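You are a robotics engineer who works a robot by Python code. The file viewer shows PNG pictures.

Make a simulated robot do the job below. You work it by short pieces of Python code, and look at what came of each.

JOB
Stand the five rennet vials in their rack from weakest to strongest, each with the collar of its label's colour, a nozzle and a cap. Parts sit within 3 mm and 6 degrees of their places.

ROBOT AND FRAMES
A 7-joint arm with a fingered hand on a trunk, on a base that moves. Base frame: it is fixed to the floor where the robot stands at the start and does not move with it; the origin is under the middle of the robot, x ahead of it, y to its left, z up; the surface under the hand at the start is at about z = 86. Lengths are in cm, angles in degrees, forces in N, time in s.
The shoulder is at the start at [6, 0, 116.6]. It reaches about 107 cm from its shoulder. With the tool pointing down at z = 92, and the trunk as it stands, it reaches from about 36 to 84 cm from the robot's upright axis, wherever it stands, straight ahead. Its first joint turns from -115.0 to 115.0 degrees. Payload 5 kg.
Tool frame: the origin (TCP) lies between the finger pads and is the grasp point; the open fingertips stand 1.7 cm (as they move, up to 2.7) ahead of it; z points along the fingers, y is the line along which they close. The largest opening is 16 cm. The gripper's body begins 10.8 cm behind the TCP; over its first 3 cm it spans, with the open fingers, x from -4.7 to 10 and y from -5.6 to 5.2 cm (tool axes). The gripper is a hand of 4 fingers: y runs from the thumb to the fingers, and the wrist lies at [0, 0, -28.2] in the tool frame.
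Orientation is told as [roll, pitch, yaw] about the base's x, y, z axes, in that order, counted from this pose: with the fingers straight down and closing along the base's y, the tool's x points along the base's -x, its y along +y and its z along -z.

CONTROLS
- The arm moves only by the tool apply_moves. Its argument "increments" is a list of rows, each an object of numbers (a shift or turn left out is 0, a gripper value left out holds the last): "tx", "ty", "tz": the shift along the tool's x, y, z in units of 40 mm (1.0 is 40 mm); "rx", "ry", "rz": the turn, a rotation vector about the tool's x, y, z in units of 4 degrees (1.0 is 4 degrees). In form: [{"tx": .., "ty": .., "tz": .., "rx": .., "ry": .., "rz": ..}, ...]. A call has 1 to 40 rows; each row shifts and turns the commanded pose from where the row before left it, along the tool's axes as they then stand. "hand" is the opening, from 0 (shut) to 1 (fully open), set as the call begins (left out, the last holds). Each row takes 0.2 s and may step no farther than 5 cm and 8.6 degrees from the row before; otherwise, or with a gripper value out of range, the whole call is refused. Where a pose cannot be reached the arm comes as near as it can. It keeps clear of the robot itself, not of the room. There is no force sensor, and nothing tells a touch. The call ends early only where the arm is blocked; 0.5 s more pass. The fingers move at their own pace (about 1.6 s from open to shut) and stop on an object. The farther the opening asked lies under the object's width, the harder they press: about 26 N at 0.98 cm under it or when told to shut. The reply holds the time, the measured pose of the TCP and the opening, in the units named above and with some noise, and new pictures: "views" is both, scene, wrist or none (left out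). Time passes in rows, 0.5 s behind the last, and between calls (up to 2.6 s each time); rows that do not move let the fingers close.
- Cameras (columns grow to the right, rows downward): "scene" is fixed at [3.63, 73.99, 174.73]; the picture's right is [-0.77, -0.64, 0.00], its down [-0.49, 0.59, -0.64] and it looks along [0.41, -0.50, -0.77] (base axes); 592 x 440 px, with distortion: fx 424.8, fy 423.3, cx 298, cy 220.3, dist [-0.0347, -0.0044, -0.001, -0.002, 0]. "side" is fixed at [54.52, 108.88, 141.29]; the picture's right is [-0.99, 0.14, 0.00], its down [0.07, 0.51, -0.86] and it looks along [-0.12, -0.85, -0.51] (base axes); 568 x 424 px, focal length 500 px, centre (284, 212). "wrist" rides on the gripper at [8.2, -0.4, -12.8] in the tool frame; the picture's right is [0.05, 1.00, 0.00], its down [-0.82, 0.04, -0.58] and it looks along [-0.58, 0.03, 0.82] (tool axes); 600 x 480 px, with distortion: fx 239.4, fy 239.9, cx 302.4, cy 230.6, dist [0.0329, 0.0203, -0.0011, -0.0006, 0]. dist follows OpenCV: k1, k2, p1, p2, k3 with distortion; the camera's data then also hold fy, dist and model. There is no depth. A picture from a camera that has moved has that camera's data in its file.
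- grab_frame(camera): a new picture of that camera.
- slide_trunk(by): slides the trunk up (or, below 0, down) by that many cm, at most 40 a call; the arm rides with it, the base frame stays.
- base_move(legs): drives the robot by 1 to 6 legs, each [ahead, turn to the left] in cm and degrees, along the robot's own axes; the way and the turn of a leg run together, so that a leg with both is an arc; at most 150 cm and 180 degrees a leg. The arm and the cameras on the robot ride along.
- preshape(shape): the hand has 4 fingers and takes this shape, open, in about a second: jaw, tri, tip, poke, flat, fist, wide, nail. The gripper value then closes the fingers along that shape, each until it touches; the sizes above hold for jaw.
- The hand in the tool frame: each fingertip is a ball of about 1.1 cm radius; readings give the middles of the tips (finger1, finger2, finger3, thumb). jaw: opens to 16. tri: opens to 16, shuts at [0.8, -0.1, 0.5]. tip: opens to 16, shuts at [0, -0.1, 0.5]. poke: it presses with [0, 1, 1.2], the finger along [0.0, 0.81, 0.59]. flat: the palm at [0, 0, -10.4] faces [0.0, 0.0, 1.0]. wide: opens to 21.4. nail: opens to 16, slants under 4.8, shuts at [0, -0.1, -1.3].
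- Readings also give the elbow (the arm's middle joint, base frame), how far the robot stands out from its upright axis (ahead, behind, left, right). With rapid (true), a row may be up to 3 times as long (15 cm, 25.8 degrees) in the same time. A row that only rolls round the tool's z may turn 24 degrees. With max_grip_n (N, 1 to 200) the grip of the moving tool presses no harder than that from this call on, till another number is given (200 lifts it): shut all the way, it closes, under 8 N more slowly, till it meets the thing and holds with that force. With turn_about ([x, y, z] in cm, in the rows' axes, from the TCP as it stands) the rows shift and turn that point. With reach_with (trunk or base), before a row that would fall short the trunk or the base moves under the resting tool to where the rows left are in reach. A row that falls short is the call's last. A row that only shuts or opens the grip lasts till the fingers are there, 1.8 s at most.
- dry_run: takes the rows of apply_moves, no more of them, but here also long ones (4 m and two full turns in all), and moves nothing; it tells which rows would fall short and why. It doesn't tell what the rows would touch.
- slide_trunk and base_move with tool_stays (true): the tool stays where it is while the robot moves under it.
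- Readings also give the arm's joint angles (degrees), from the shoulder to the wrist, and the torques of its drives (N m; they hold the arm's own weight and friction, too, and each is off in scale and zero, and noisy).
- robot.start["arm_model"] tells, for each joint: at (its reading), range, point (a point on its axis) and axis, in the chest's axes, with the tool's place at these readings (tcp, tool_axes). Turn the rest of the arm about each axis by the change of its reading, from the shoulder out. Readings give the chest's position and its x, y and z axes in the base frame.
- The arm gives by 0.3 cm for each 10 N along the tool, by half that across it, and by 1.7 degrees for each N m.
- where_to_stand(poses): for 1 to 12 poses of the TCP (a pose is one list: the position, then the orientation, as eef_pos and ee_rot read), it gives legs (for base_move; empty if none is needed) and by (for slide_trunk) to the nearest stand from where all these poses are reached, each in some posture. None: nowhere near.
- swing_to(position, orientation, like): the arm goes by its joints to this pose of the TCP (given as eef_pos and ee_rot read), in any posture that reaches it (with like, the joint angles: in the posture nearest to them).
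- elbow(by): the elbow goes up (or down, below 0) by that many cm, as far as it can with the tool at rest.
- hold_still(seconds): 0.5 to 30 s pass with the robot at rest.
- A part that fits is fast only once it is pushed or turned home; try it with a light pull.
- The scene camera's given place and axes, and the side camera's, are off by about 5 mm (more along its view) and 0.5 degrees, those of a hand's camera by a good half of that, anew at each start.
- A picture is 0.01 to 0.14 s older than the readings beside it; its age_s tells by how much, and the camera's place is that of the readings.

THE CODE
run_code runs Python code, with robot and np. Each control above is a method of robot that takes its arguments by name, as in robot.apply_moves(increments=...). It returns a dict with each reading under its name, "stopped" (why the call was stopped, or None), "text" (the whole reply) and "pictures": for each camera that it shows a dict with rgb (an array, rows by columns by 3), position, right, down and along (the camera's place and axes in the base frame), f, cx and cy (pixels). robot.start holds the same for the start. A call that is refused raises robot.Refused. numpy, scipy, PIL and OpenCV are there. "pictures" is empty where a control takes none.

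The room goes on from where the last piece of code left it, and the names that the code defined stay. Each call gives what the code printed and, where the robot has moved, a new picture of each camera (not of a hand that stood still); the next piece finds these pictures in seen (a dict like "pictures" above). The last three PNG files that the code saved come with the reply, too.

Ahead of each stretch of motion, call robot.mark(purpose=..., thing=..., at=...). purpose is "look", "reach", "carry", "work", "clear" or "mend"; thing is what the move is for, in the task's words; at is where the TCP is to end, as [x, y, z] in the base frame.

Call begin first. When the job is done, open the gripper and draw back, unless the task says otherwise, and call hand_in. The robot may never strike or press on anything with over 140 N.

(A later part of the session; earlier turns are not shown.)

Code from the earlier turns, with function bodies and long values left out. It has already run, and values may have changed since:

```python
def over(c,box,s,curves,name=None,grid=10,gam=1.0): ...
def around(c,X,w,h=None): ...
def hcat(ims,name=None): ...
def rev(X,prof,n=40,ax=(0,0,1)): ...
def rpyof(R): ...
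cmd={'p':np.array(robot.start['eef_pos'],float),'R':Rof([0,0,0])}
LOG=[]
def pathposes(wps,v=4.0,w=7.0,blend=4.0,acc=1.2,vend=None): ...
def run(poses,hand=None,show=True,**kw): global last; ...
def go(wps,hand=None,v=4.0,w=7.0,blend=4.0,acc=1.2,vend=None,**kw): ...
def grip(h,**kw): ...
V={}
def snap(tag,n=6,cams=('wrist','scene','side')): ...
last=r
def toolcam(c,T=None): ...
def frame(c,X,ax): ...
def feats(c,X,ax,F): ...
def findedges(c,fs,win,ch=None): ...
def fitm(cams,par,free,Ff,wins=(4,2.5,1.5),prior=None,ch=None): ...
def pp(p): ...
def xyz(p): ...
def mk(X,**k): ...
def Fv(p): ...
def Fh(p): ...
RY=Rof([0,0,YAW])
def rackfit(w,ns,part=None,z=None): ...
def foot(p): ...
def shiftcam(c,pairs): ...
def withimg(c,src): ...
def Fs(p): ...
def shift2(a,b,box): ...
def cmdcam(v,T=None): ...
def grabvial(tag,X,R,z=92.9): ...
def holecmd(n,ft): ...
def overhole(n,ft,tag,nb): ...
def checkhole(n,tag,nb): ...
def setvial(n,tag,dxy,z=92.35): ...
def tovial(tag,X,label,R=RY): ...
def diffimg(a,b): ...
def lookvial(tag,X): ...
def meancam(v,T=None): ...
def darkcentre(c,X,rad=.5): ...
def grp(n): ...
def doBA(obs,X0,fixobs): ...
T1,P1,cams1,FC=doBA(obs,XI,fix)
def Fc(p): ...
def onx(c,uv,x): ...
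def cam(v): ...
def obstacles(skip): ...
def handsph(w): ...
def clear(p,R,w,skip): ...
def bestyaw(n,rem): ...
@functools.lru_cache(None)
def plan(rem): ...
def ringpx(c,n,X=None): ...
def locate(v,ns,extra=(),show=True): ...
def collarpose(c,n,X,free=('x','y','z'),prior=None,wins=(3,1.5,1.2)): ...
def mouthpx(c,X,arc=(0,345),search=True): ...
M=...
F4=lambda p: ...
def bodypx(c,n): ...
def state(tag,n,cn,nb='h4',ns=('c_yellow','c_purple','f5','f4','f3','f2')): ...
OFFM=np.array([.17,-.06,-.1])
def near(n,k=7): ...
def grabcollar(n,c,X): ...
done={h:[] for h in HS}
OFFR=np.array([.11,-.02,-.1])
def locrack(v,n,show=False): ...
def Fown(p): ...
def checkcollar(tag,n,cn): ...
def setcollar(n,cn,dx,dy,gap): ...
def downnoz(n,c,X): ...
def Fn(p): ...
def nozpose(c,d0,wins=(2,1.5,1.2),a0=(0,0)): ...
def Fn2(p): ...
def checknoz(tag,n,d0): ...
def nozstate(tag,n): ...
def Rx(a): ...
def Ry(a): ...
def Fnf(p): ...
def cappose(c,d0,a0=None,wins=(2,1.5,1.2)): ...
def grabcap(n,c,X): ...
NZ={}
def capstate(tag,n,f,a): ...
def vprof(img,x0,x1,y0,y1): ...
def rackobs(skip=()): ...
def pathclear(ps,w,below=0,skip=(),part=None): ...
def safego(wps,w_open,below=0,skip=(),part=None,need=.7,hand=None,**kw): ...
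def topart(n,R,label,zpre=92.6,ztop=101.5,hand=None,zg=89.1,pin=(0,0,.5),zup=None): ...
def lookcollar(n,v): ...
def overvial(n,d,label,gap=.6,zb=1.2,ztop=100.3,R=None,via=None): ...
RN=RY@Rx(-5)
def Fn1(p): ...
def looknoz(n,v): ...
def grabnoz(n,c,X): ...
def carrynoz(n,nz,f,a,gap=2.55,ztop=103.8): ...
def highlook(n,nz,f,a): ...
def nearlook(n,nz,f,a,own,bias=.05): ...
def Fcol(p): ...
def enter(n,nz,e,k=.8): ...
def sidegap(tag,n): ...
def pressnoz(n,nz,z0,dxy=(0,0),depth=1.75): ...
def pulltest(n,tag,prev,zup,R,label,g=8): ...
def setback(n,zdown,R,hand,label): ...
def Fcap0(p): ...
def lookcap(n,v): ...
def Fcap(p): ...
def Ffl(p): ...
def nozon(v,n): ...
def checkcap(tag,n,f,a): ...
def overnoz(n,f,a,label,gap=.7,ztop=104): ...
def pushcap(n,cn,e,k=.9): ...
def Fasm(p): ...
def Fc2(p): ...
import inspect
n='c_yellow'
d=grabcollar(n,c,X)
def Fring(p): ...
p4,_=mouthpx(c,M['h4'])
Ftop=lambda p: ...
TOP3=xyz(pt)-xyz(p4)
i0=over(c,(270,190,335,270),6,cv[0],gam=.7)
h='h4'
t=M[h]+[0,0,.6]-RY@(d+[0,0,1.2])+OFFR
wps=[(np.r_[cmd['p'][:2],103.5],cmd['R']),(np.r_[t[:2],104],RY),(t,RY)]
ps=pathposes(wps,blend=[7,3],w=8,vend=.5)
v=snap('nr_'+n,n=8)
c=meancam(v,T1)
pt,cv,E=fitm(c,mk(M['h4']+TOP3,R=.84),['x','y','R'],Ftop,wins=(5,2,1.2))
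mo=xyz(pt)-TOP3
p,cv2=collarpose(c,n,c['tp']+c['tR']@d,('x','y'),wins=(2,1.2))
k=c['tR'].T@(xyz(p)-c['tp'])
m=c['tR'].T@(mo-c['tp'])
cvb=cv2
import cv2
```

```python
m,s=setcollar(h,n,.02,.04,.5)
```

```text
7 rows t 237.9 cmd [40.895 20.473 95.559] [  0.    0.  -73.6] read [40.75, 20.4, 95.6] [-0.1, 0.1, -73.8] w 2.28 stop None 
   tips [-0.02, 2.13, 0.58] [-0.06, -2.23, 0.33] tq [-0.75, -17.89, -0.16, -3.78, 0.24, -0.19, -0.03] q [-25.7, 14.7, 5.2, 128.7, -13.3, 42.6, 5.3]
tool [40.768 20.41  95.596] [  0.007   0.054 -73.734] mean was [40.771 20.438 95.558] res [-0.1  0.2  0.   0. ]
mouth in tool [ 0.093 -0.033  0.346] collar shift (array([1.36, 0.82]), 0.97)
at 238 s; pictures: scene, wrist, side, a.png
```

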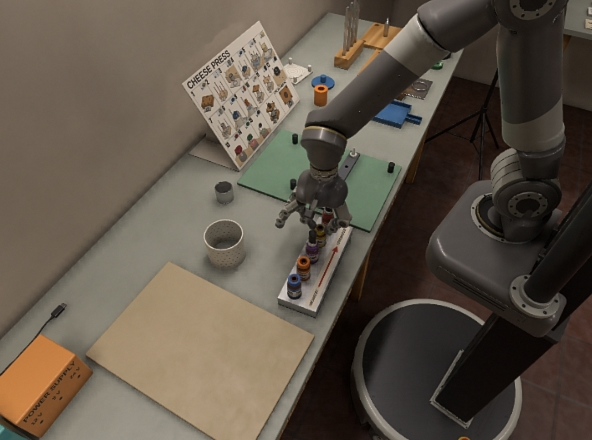

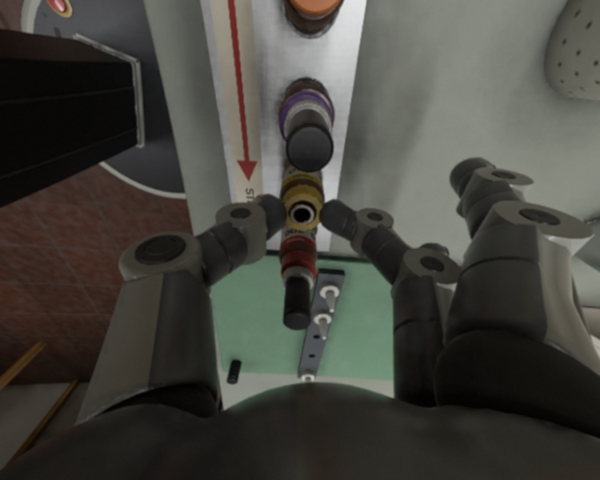

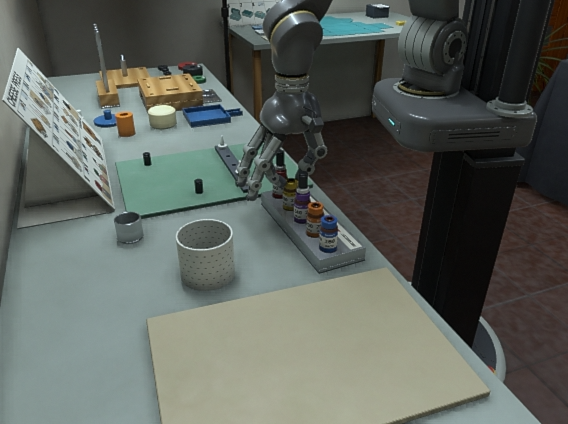

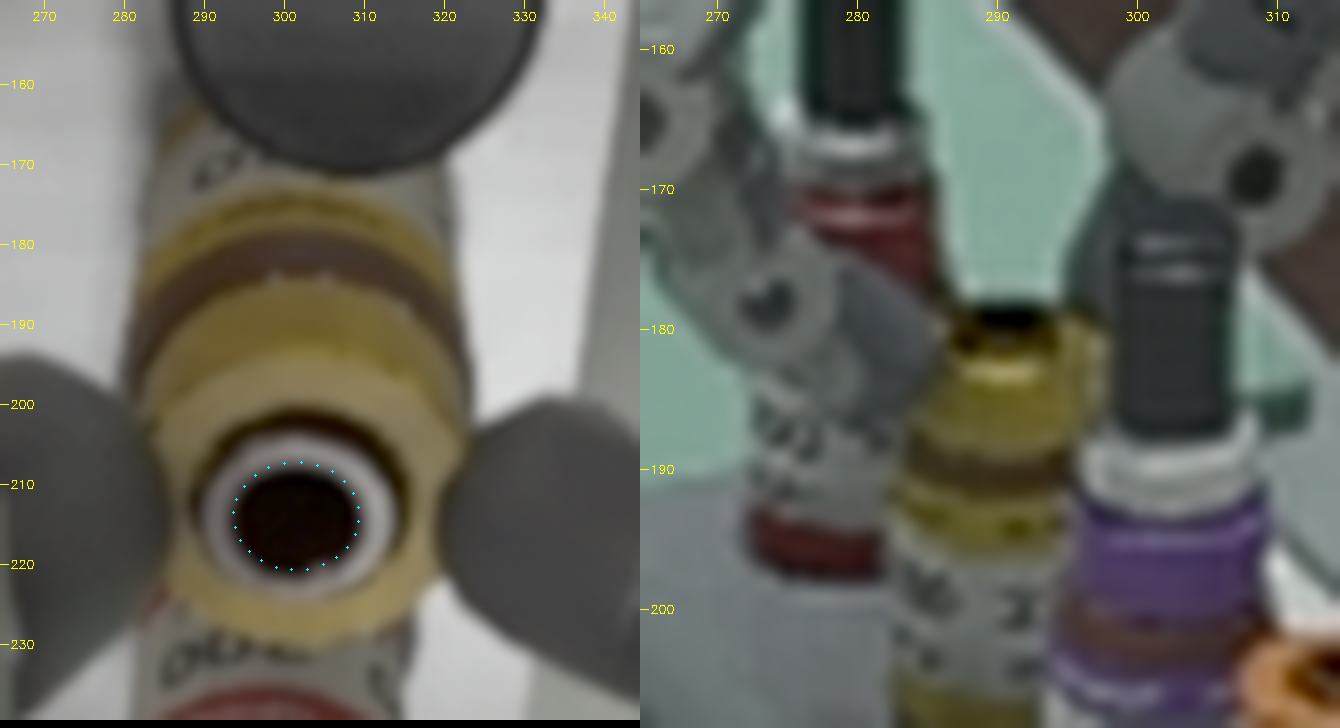

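```python
robot.mark(purpose="clear",thing="yellow collar on its vial",at=[round(cmd['p'][0],1),round(cmd['p'][1],1),102])
grip(3.9/16); done[h]=['collar']; v=snap('rel_c_yellow')
i0=over(v['wrist'],(265,150,345,240),8,[],gam=.7)
n='f1'; R=RN
X=P1[n]; t=(X-R@np.array([0,0,.5]))*[1,1,0]+OFFM
wps=[(np.r_[cmd['p'][:2],104],cmd['R']),(t+[0,0,101.5],R),(t+[0,0,94.2],R)]
ps=pathposes(wps,blend=[2.5,5],w=8,vend=.8); print(len(ps)); print(pathclear(ps,3.9,0,(),n).round(1)[1::2])
hcat([i0],'a.png')
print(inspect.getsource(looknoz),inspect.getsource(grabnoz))
```

```text
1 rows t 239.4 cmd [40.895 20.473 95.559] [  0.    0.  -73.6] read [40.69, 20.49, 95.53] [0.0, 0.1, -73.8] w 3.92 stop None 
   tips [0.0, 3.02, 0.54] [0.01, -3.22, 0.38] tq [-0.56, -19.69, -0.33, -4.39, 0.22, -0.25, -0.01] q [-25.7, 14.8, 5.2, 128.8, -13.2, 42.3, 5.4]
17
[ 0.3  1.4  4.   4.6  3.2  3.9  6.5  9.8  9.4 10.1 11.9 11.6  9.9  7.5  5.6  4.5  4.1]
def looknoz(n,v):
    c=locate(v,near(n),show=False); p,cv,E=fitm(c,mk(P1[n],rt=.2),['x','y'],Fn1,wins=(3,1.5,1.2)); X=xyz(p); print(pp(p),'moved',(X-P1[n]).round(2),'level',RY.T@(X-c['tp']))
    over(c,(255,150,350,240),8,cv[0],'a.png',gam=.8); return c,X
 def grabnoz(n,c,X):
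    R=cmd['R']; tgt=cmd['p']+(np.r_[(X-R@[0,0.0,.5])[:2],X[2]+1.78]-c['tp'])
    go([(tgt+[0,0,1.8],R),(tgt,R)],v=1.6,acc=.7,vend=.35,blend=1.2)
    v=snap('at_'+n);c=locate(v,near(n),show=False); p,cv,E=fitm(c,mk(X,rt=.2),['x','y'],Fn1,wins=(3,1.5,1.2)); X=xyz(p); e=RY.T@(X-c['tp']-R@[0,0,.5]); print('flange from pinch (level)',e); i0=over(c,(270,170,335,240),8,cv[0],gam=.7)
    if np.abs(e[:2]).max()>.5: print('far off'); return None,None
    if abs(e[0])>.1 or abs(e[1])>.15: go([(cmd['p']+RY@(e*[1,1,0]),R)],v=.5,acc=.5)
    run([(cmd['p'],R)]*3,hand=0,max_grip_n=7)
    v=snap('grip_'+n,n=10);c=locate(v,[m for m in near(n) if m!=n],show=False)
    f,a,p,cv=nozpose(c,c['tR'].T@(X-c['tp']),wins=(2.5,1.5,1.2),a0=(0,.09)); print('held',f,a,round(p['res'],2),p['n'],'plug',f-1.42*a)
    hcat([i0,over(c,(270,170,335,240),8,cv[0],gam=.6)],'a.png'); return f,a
at 239 s; pictures: scene, wrist, side, a.png
```

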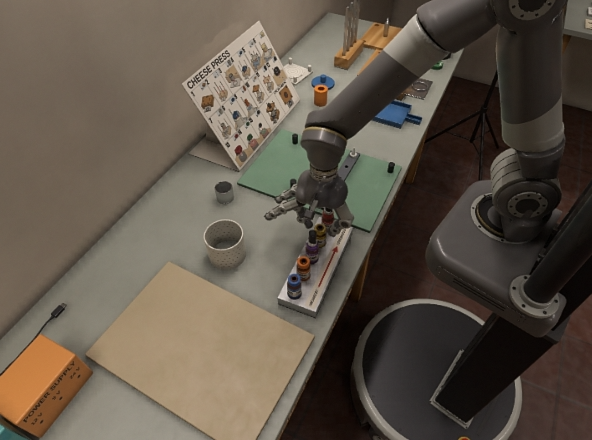

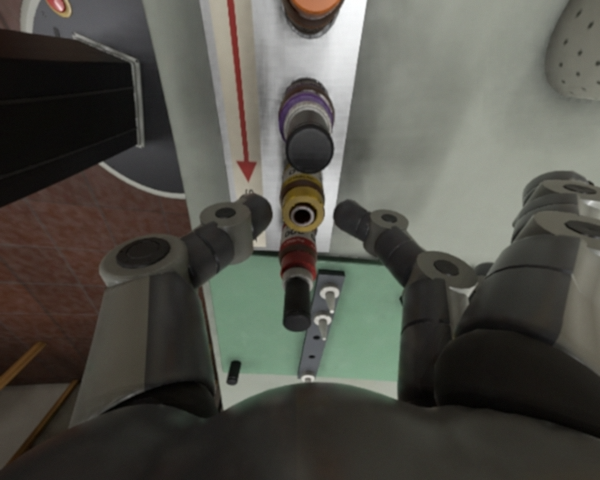

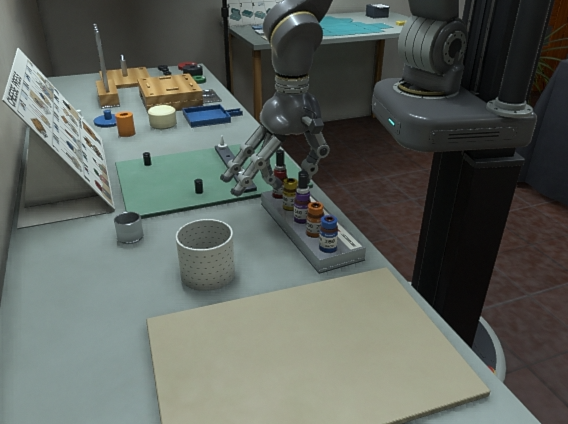

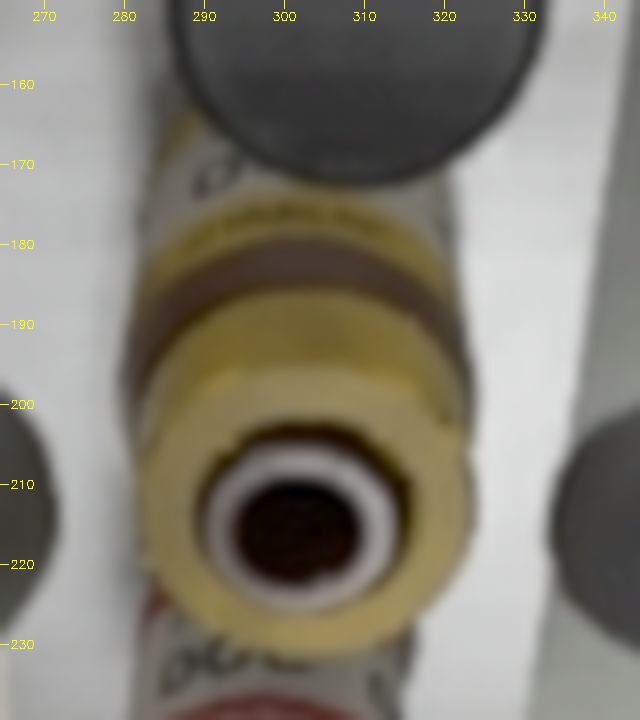

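```python
robot.mark(purpose="reach",thing="nozzle",at=[round(X[0],1),round(X[1],1),90.8])
run(ps,3.4/16); v=snap('pre_'+n)
c,X=looknoz(n,v)
```

```text
17 rows t 243.2 cmd [ 53.793 -13.395  94.1  ] [  5.    0.  -73.6] read [53.66, -13.54, 94.04] [4.9, -0.2, -73.7] w 3.51 stop None 
   tips [-0.01, 2.79, 0.56] [-0.02, -2.96, 0.38] tq [-0.47, -25.51, -1.2, -4.52, 0.34, -0.36, 0.02] q [9.4, 24.7, -9.2, 116.5, 0.5, 41.1, -53.4]
tool [ 53.762 -13.427  94.023] [  4.942  -0.093 -73.678] mean was [ 53.686 -13.501  94.034] res [ 0.2 -0.1]
x=53.646 y=-13.337 z=88.983 rt=0.200 res=0.072 n=40.000 moved [-0.02 -0.01  0.  ] level [ 0.119 -0.086  5.04 ]
at 243 s; pictures: scene, wrist, side, a.png
```

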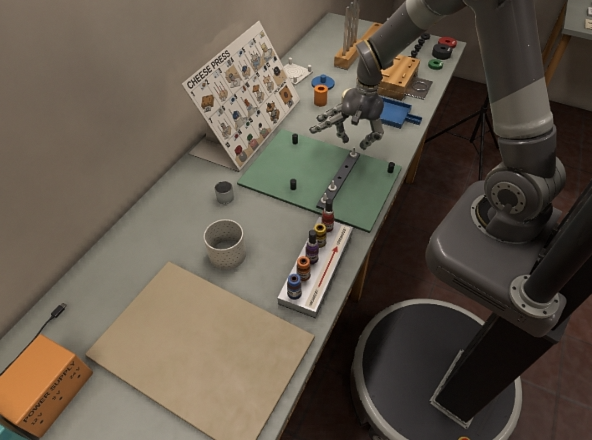

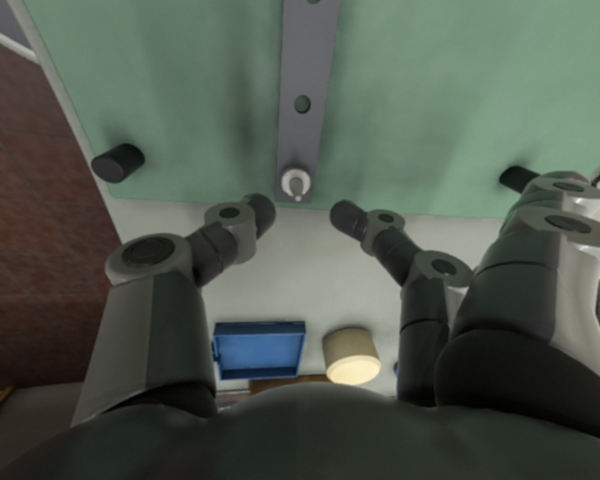

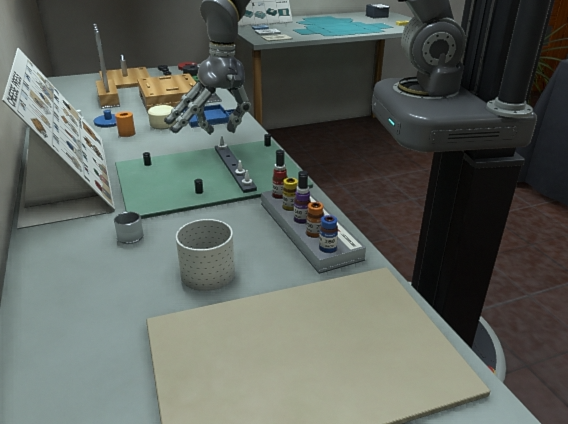

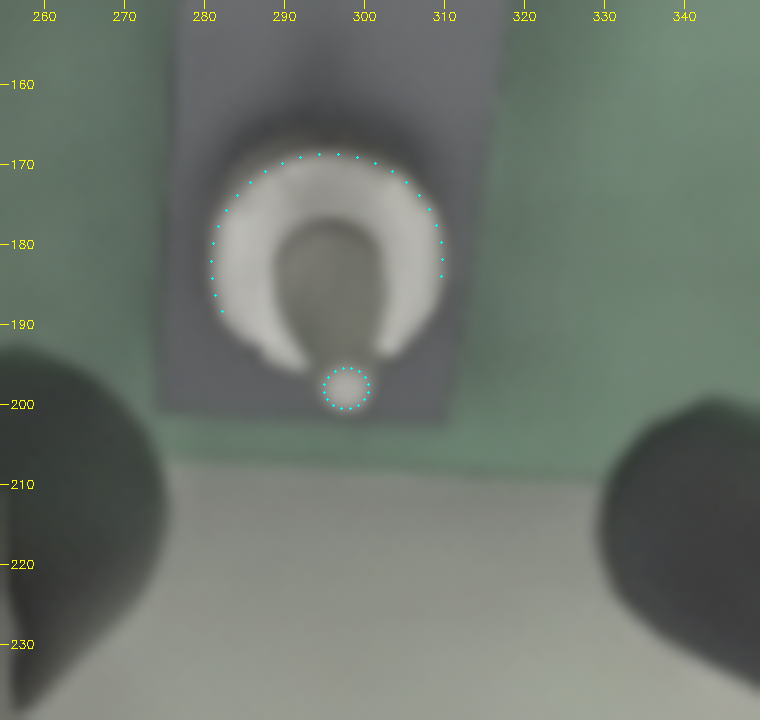

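```python
_locate=locate
def locate(v,ns,extra=(),show=True):
    try: return _locate(v,ns,extra,show)
    except Exception as ex:
        c=meancam(v,T1); print('tool (readings only)',c['tp'],rpyof(c['tR'])); return c
f,a=grabnoz(n,c,X)
```

```text
6 rows t 244.7 cmd [ 53.635 -13.318  90.84 ] [  5.    0.  -73.6] read [53.47, -13.51, 91.0] [4.9, -0.3, -73.7] w 3.51 stop None 
   tips [-0.01, 2.79, 0.56] [-0.02, -2.96, 0.38] tq [-0.18, -25.73, -1.18, -4.25, 0.36, -0.35, 0.0] q [10.4, 28.0, -8.1, 117.3, 3.0, 36.3, -53.3]
tool [ 53.606 -13.378  90.865] [  4.925  -0.112 -73.655] mean was [ 53.492 -13.451  90.874] res [ 0.2 -0.1]
flange from pinch (level) [0.03  0.007 1.384]
3 rows t 247.2 cmd [ 53.635 -13.318  90.84 ] [  5.    0.  -73.6] read [53.47, -13.51, 91.0] [4.9, -0.3, -73.7] w 0.71 stop None 
   tips [-0.03, 1.27, 0.67] [0.05, -1.47, 0.41] tq [-0.32, -25.84, -1.26, -4.21, 0.31, -0.31, 0.03] q [10.4, 28.0, -8.1, 117.3, 3.0, 36.3, -53.3]
tool (readings only) [ 53.493 -13.452  90.875] [  4.926  -0.116 -73.658]
held [-0.169  0.047  1.903] [ 0.028  0.115 -0.993] 0.24 29 plug [-0.209 -0.117  3.313]
at 247 s; pictures: scene, wrist, side, a.png
```

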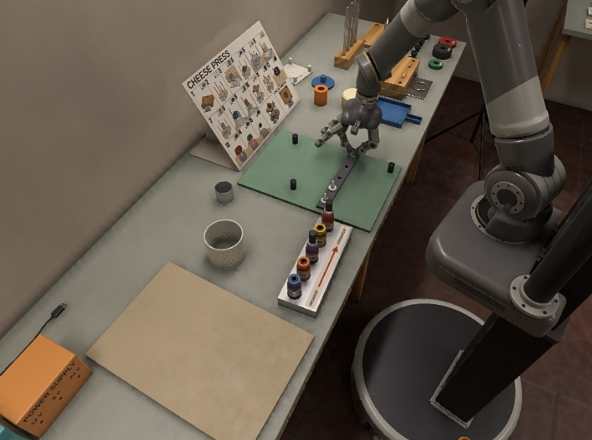

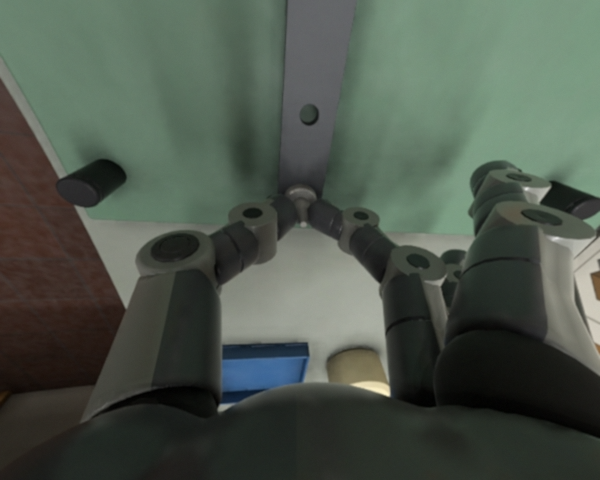

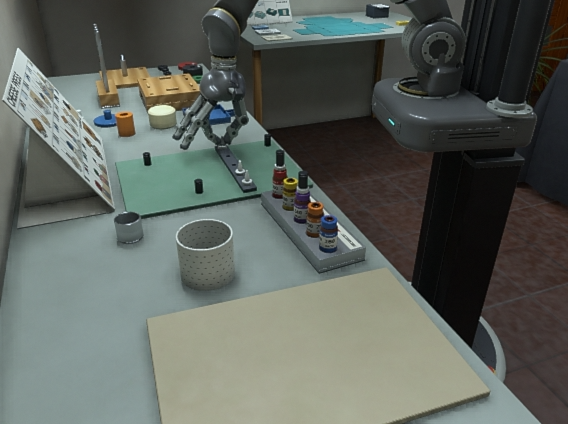

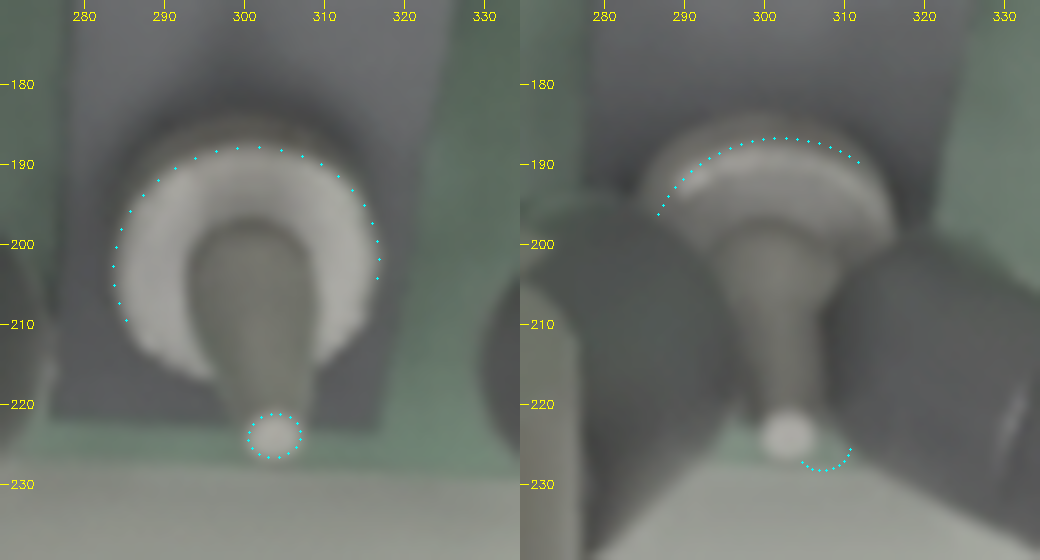

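```python
c=meancam(V['grip_f1'],T1)
f,a,p,cv=nozpose(c,np.array([.03,-.1,1.88]),wins=(1.8,1.5,1.2),a0=(0,.07)); print('held',f,a,round(p['res'],2),p['n'],'plug',f-1.42*a)
ims=[over(c,(270,170,335,240),7,cv[0],gam=.6)]
for tg in ['grip_f2']:
    c2=meancam(V[tg],T1); f2_,a2_,p,cv=nozpose(c2,np.array([.03,-.1,1.88]),wins=(1.8,1.5,1.2),a0=(0,.07)); print(tg,f2_,a2_,round(p['res'],2),p['n'],'plug',f2_-1.42*a2_); ims.append(over(c2,(270,170,335,240),7,cv[0],gam=.6))
hcat(ims,'a.png')
```

```text
held [ 0.057 -0.139  1.877] [-0.006  0.078 -0.997] 0.09 32 plug [ 0.065 -0.25   3.292]
grip_f2 [ 0.013 -0.15   1.876] [-0.031  0.088 -0.996] 0.06 32 plug [ 0.057 -0.275  3.289]
at 247 s; pictures: a.png
```

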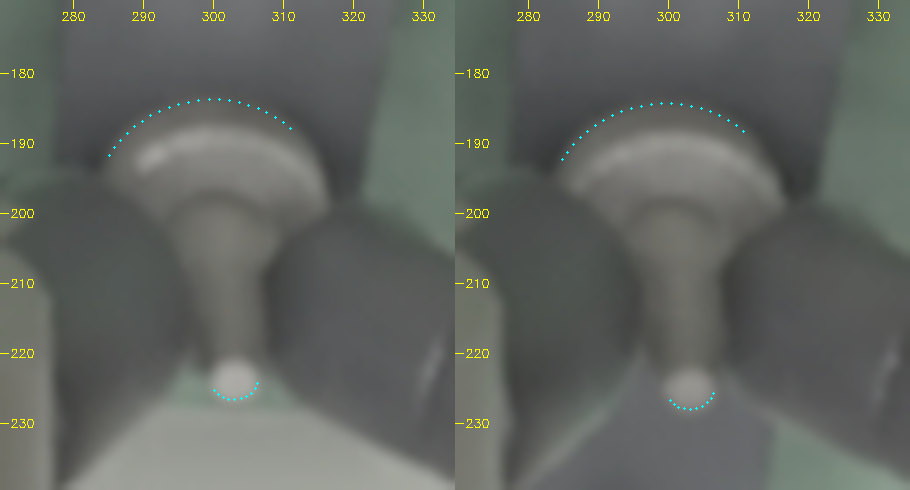

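```python
h='h4'
f,a,e,own,Mn=carrynoz(h,n,f,a,ztop=104.2); print(RY.T@(Mn-M[h]))
```

```text
clearance [ 1.8  3.6  6.5 10.  12.3 11.9 10.1  9.5  9.2  5.7  2.8  2.   2.5  3.4  3.4  3.3  3.2]
20 rows t 251.6 cmd [ 40.802  20.397 101.001] [  5.    0.  -73.6] read [40.47, 20.43, 101.0] [4.9, -0.3, -73.7] w 0.67 stop None 
   tips [-0.03, 1.27, 0.67] [0.05, -1.47, 0.41] tq [0.11, -17.0, -0.59, -5.07, 0.26, -0.43, -0.05] q [-22.1, 5.6, 9.8, 130.5, -15.7, 45.7, 6.4]
flange [ 0.085 -0.106  1.879] [-0.018  0.075 -0.997] 0.22 30 | mouth x=40.736 y=20.449 z=95.250 rb=0.526 res=0.042 n=31.000 | own-mouth [0.02  0.025 0.   ] 0.16 | mouth - plug (level) [-0.058  0.088  2.443]
[-0.047  0.013  0.   ]
at 252 s; pictures: scene, wrist, side, a.png
```

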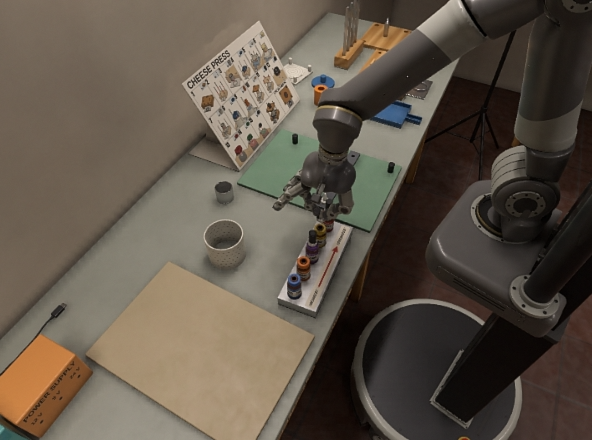

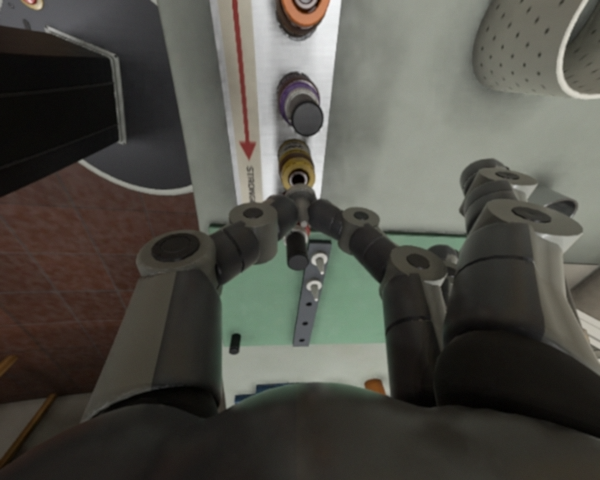

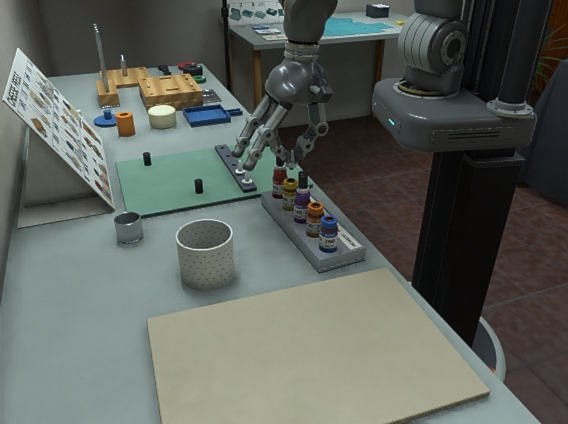

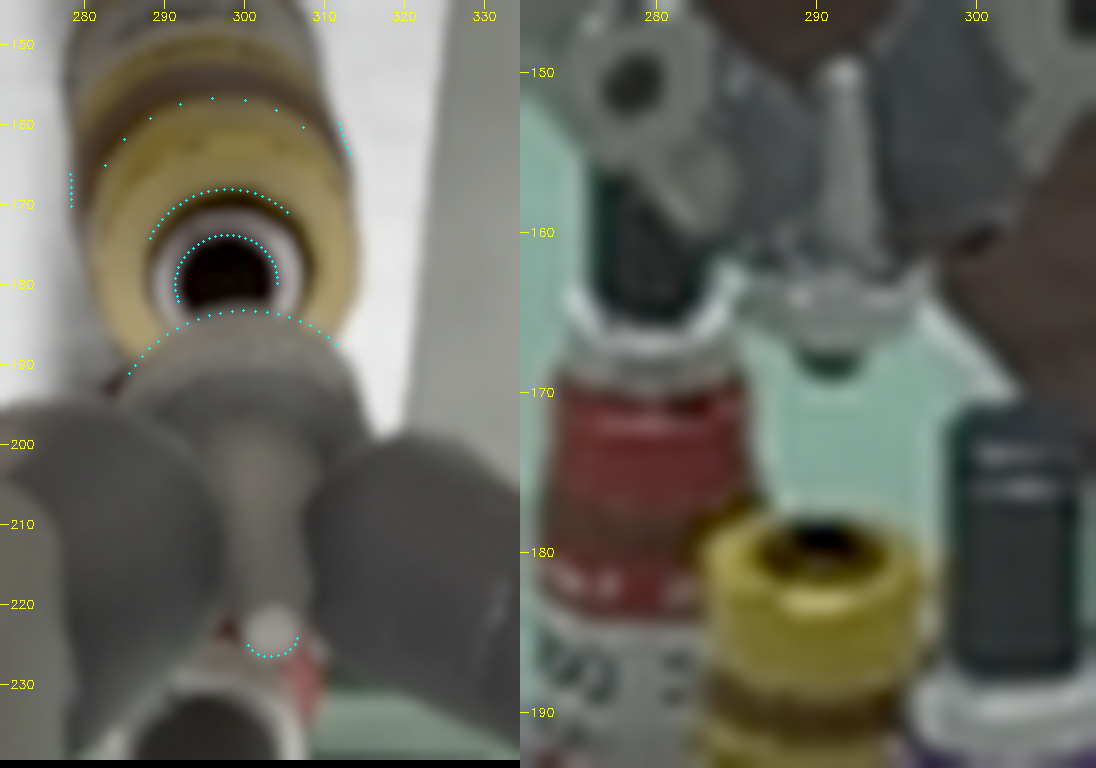

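```python
M[h]=Mn
go([(cmd['p']+RY@[-.01,.09,e[2]-.3],RN)],v=1.2,acc=.5,vend=.3)
f,a,e=nearlook(h,n,f,a,own)
```

```text
5 rows t 252.9 cmd [40.892 20.412 98.858] [  5.    0.  -73.6] read [40.65, 20.36, 98.87] [4.9, -0.2, -73.7] w 0.67 stop None 
   tips [-0.03, 1.27, 0.67] [0.05, -1.47, 0.41] tq [-0.07, -17.15, -0.41, -4.75, 0.24, -0.45, -0.03] q [-22.2, 8.2, 9.7, 131.4, -15.6, 41.7, 8.3]
flange [ 0.113 -0.106  1.879] [-0.041  0.077 -0.996] 0.09 30 | own [40.71  20.485 95.25 ] 0.23 | mouth - plug (level) [-0.004 -0.07   0.338]
at 253 s; pictures: scene, wrist, side, a.png
```

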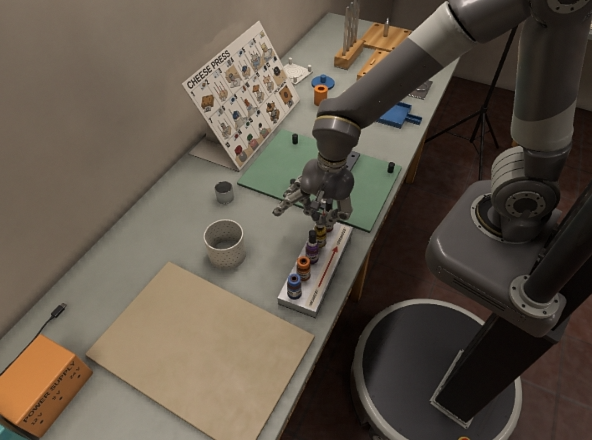

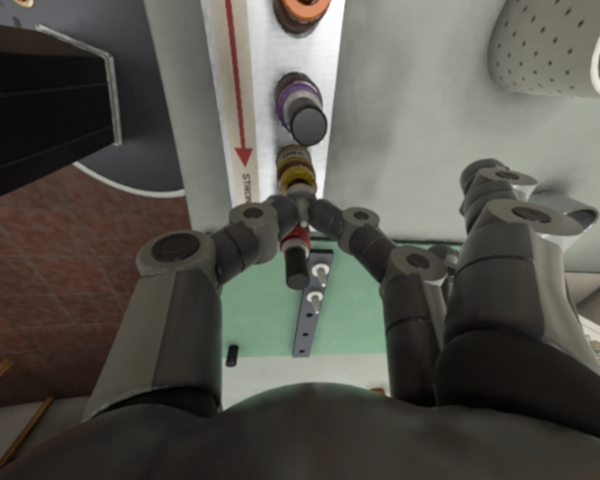

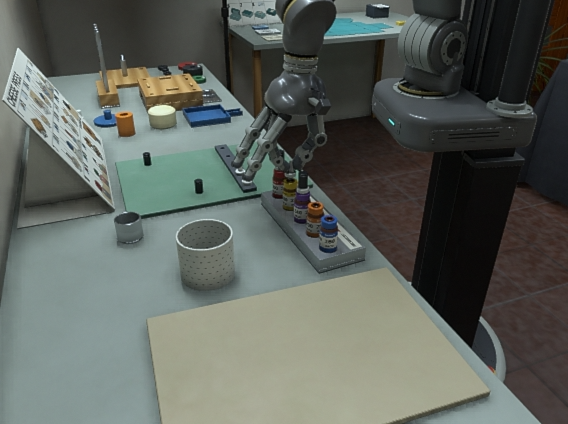

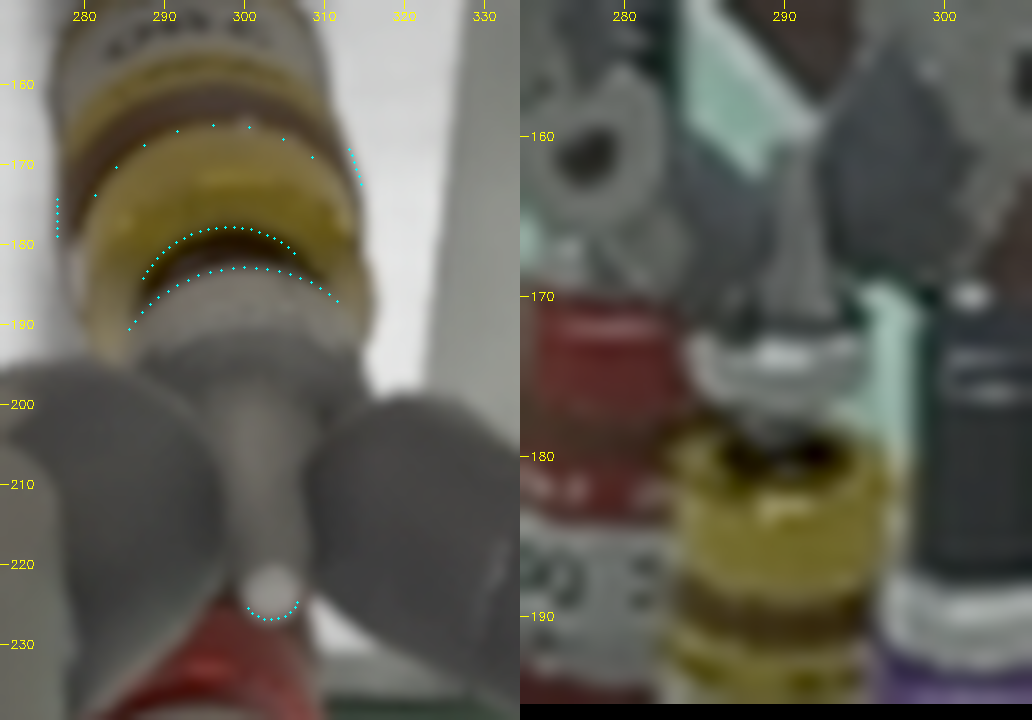

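```python
robot.mark(purpose="work",thing="nozzle: push into the yellow vial",at=[round(M[h][0],1),round(M[h][1],1),97.6])
e=np.array([.02,-.06,e[2]])
z0,s,s2=enter(h,n,e)
```

```text
5 rows t 254.2 cmd [40.841 20.414 98.17 ] [  5.    0.  -73.6] read [40.54, 20.33, 98.44] [5.0, -0.1, -73.8] w 0.67 stop None 
   tips [-0.03, 1.27, 0.67] [0.05, -1.47, 0.41] tq [-0.87, -14.21, -0.23, -3.01, 0.22, -0.26, 0.05] q [-22.3, 8.6, 9.7, 131.9, -15.5, 40.6, 9.0]
nozzle in hand (array([-0.14,  1.2 ]), 0.98) (array([0.01, 0.43]), 0.95)
axis [-0.075  0.065 -0.995] mouth - plug [ 0.014 -0.03  -0.22 ]
at 254 s; pictures: scene, wrist, side, a.png
```

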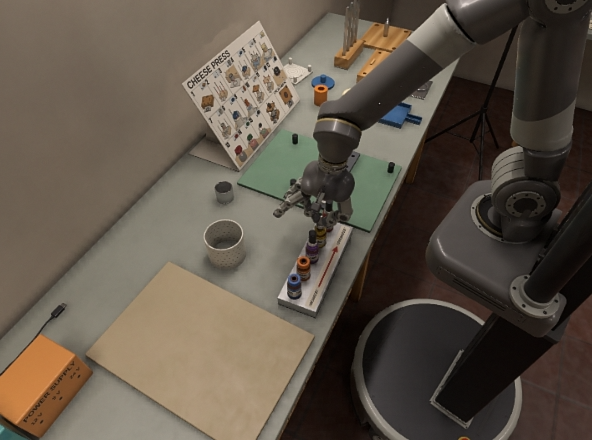

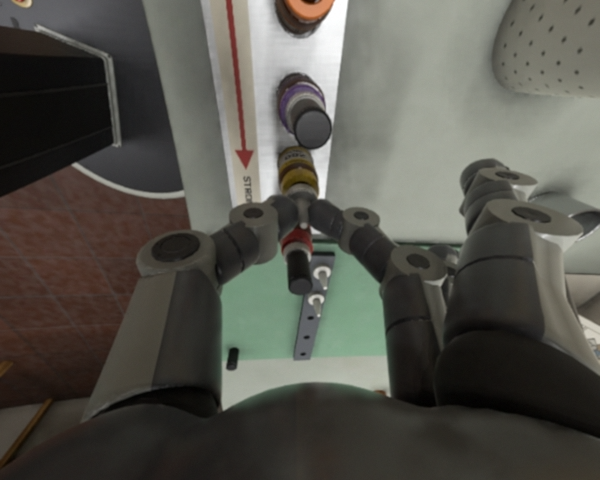

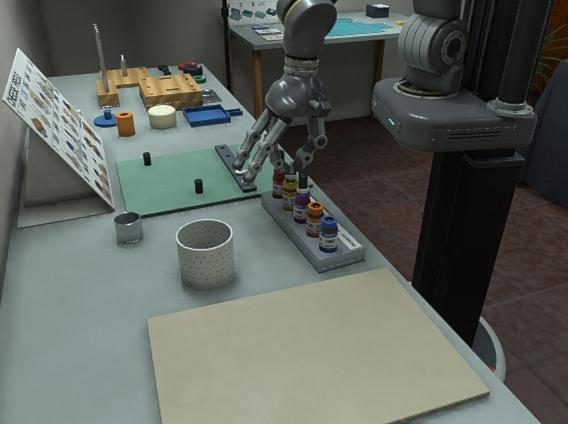

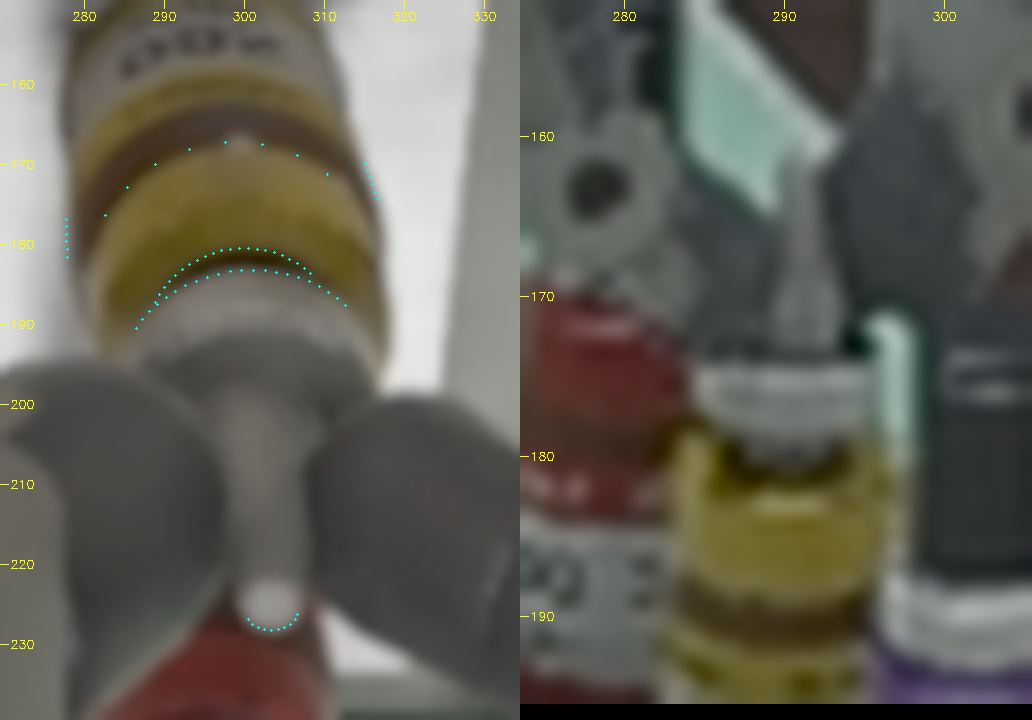

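```python
for nz in ['f3','f2','f1']:
    for tg in ['nr_','in_','pr_','pull_']:
        if tg+nz not in V: continue
        v=V[tg+nz]; c=meancam(v,T1); f_,a_,p,cv=nozpose(c,f,wins=(2.5,1.5,1.2),a0=a[:2])
        print(tg+nz,'cmd',RY.T@(v['cp']-V['nr_'+nz]['cp']),'tool',RY.T@(c['tp']-V['nr_'+nz]['cp']),'f',f_,'level axis',RY.T@c['tR']@a_,round(p['res'],2))
```

```text
nr_f3 cmd [0. 0. 0.] tool [-0.065 -0.164  0.069] f [-0.034 -0.071  1.879] level axis [-0.055  0.052 -0.997] 0.07
in_f3 cmd [ 0.02 -0.07  1.08] tool [ 0.07  -0.196  0.747] f [-0.067 -0.085  1.879] level axis [ 0.068  0.027 -0.997] 0.11
pull_f3 cmd [-0.02  -0.295  0.55 ] tool [ 0.046 -0.468  0.509] f [-0.076 -0.056  1.884] level axis [-0.029 -0.025 -0.999] 0.15
nr_f2 cmd [0. 0. 0.] tool [-0.014 -0.198  0.004] f [ 0.066 -0.138  1.877] level axis [-0.057 -0.009 -0.998] 0.07
in_f2 cmd [0.112 0.06  0.7  ] tool [ 0.101 -0.066  0.56 ] f [ 0.034 -0.124  1.878] level axis [-0.074  0.02  -0.997] 0.07
pr_f2 cmd [0.072 0.01  2.1  ] tool [ 0.11  -0.087  1.516] f [-0.037 -0.065  1.883] level axis [-0.087  0.033 -0.996] 0.08
pull_f2 cmd [0.112 0.01  0.677] tool [ 0.158 -0.196  0.749] f [ 0.076 -0.126  1.878] level axis [-0.062  0.007 -0.998] 0.06
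nr_f1 cmd [0. 0. 0.] tool [ 0.009 -0.154 -0.03 ] f [ 0.113 -0.108  1.879] level axis [-0.04  -0.009 -0.999] 0.1
in_f1 cmd [ 0.016 -0.048  0.688] tool [-0.007 -0.266  0.531] f [ 0.09  -0.067  1.883] level axis [-0.074 -0.022 -0.997] 0.11
at 254 s; pictures: none, as the robot has not moved
```

```python
pressnoz(h,n,z0,(.05,.04))
```

```text
7 rows t 255.9 cmd [40.865 20.474 96.77 ] [  5.    0.  -73.6] read [40.65, 20.41, 97.54] [5.3, -0.1, -73.7] w 0.98 stop None 
   tips [0.03, 1.39, 0.45] [0.04, -1.3, 0.23] tq [-1.33, -7.3, -0.07, -0.34, 0.39, -0.29, 0.04] q [-22.5, 9.8, 9.6, 132.1, -15.7, 38.7, 10.2]
read-cmd z 0.77 [47. 38. 35. 65. 73. 66. 64. 32. 53. 90.]
at 256 s; pictures: scene, wrist, side, a.png
```

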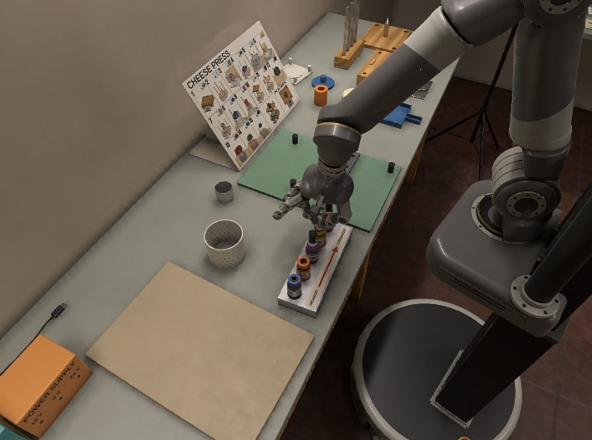

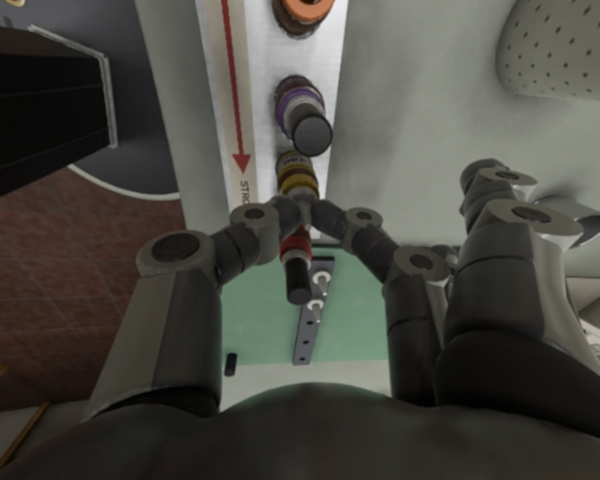

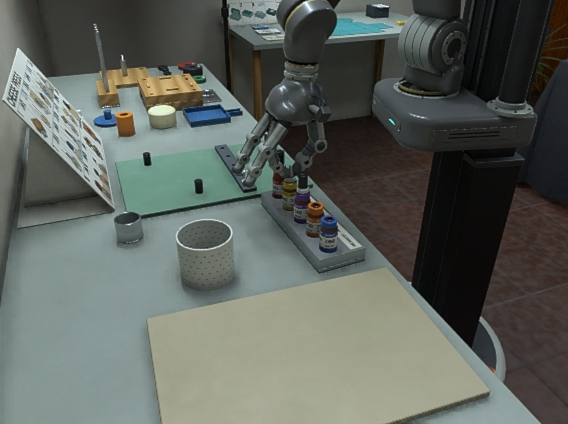

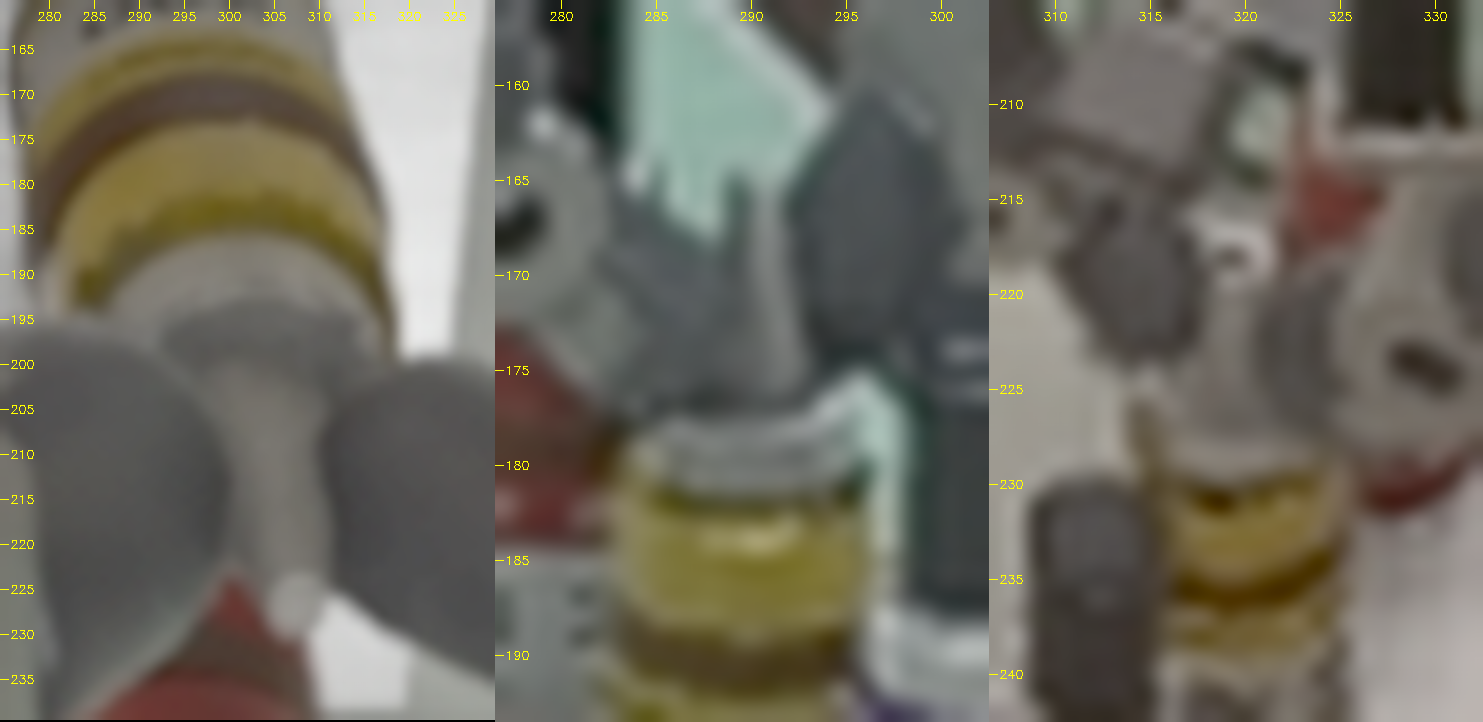

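```python
ims=[]
for nz,hh in [('f2','h3'),('f1','h4')]:
    v=V['pr_'+nz]; c=meancam(v,T1); f_,a_,p,cv=nozpose(c,np.array([0,-.03,1.88]),wins=(3,1.5,1.2),a0=(-.08,.13)); print(nz,c['tp'],v['p'],v['cp'],f_,RY.T@c['tR']@a_,p['res'])
    sd=withimg(FC['side'],v['side'])
    ims+=[over(c,(275,160,330,240),7,cv[0],gam=.6,grid=5),over(sd,around(sd,M[hh]+[0,0,.8],11,17),16,[],gam=.6,grid=5)]
hcat(ims,'a.png')
for e_ in LOG:
    if abs(e_[0][2]-96.8)<.35 and e_[2]['width']<1.2: print(e_[0],e_[2]['eef_pos'],e_[2]['width'],e_[2]['joint torques'])
```

```text
f2 [39.193 25.477 97.261] [39.12 25.5  97.58] [39.297 25.469 96.677] [-0.035 -0.066  1.877] [-0.087  0.03  -0.996] 0.05761565577453569
f1 [40.782 20.433 97.302] [40.65 20.41 97.54] [40.865 20.474 96.77 ] [-0.076 -0.017  1.881] [-0.064  0.051 -0.997] 0.062086550914682494
[42.279 15.036 96.672] [42.07, 15.2, 97.65] 0.53 [-0.65, -7.96, -0.49, -0.68, 0.26, -0.3, 0.07]
[39.297 25.469 96.677] [39.12, 25.5, 97.58] 0.84 [-0.38, -7.41, -0.73, -0.19, 0.24, -0.32, 0.05]
[40.865 20.474 96.77 ] [40.65, 20.41, 97.54] 0.98 [-1.33, -7.3, -0.07, -0.34, 0.39, -0.29, 0.04]
at 256 s; pictures: a.png
```

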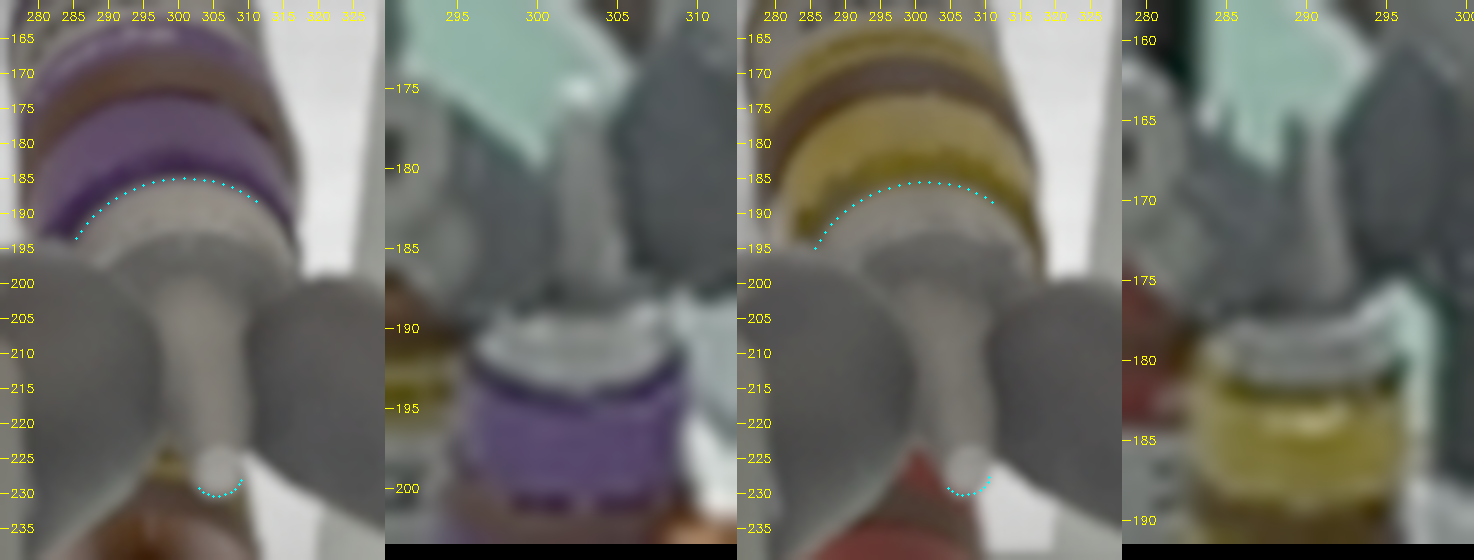

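```python
ok=pulltest(h,'pull_'+n,'pr_'+n,98.1,RN,'nozzle'); print(ok)
ims=[over(withimg(FC['side'],V[t_]['side']),around(FC['side'],M[h]-[0,0,1],18,30),11,[],gam=.7) for t_ in('pr_'+n,'pull_'+n)]
if ok:
    setback(h,97.55,RN,3.2,'nozzle in the yellow vial'); v=snap('rel_'+n); done[h].append('nozzle'); NZ[h]=nozon(v,h)
    ims.append(over(v['wrist'],(270,150,335,240),7,[],gam=.7))
hcat(ims,'a.png')
```

```text
4 rows t 257.1 cmd [40.854 20.512 98.1  ] [  5.    0.  -73.6] read [40.65, 20.42, 98.13] [4.8, -0.3, -73.7] w 0.74 stop None 
   tips [0.05, 1.25, 0.56] [-0.01, -1.5, 0.24] tq [-0.68, -17.64, -0.1, -5.27, 0.15, -0.36, -0.02] q [-22.4, 9.1, 9.7, 131.8, -15.7, 40.2, 9.5]
vial: side (array([ 0.33, -1.1 ]), 0.95) scene (array([ 0.23, -0.44]), 0.79) in wrist (array([ 0.42, -1.42]), 0.94)
True
3 rows t 258.0 cmd [40.854 20.512 97.55 ] [  5.    0.  -73.6] read [40.59, 20.46, 97.68] [5.1, -0.2, -73.7] w 0.74 stop None 
   tips [0.05, 1.25, 0.56] [-0.05, -1.36, 0.27] tq [-0.82, -15.23, -0.18, -3.69, 0.27, -0.25, -0.03] q [-22.5, 9.6, 9.6, 131.8, -15.7, 39.4, 9.9]
1 rows t 259.5 cmd [40.854 20.512 97.55 ] [  5.    0.  -73.6] read [40.56, 20.46, 97.66] [4.9, -0.2, -73.7] w 3.26 stop None 
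   tips [0.01, 2.74, 0.61] [-0.04, -2.9, 0.39] tq [-0.45, -17.35, -0.45, -4.57, 0.15, -0.41, 0.03] q [-22.5, 9.8, 9.6, 132.0, -15.7, 39.2, 10.0]
nozzle x=40.836 y=20.449 z=95.850 res=0.099 n=26.000 vs hole [ 0.02   0.071 -6.914]
at 259 s; pictures: scene, wrist, side, a.png
```

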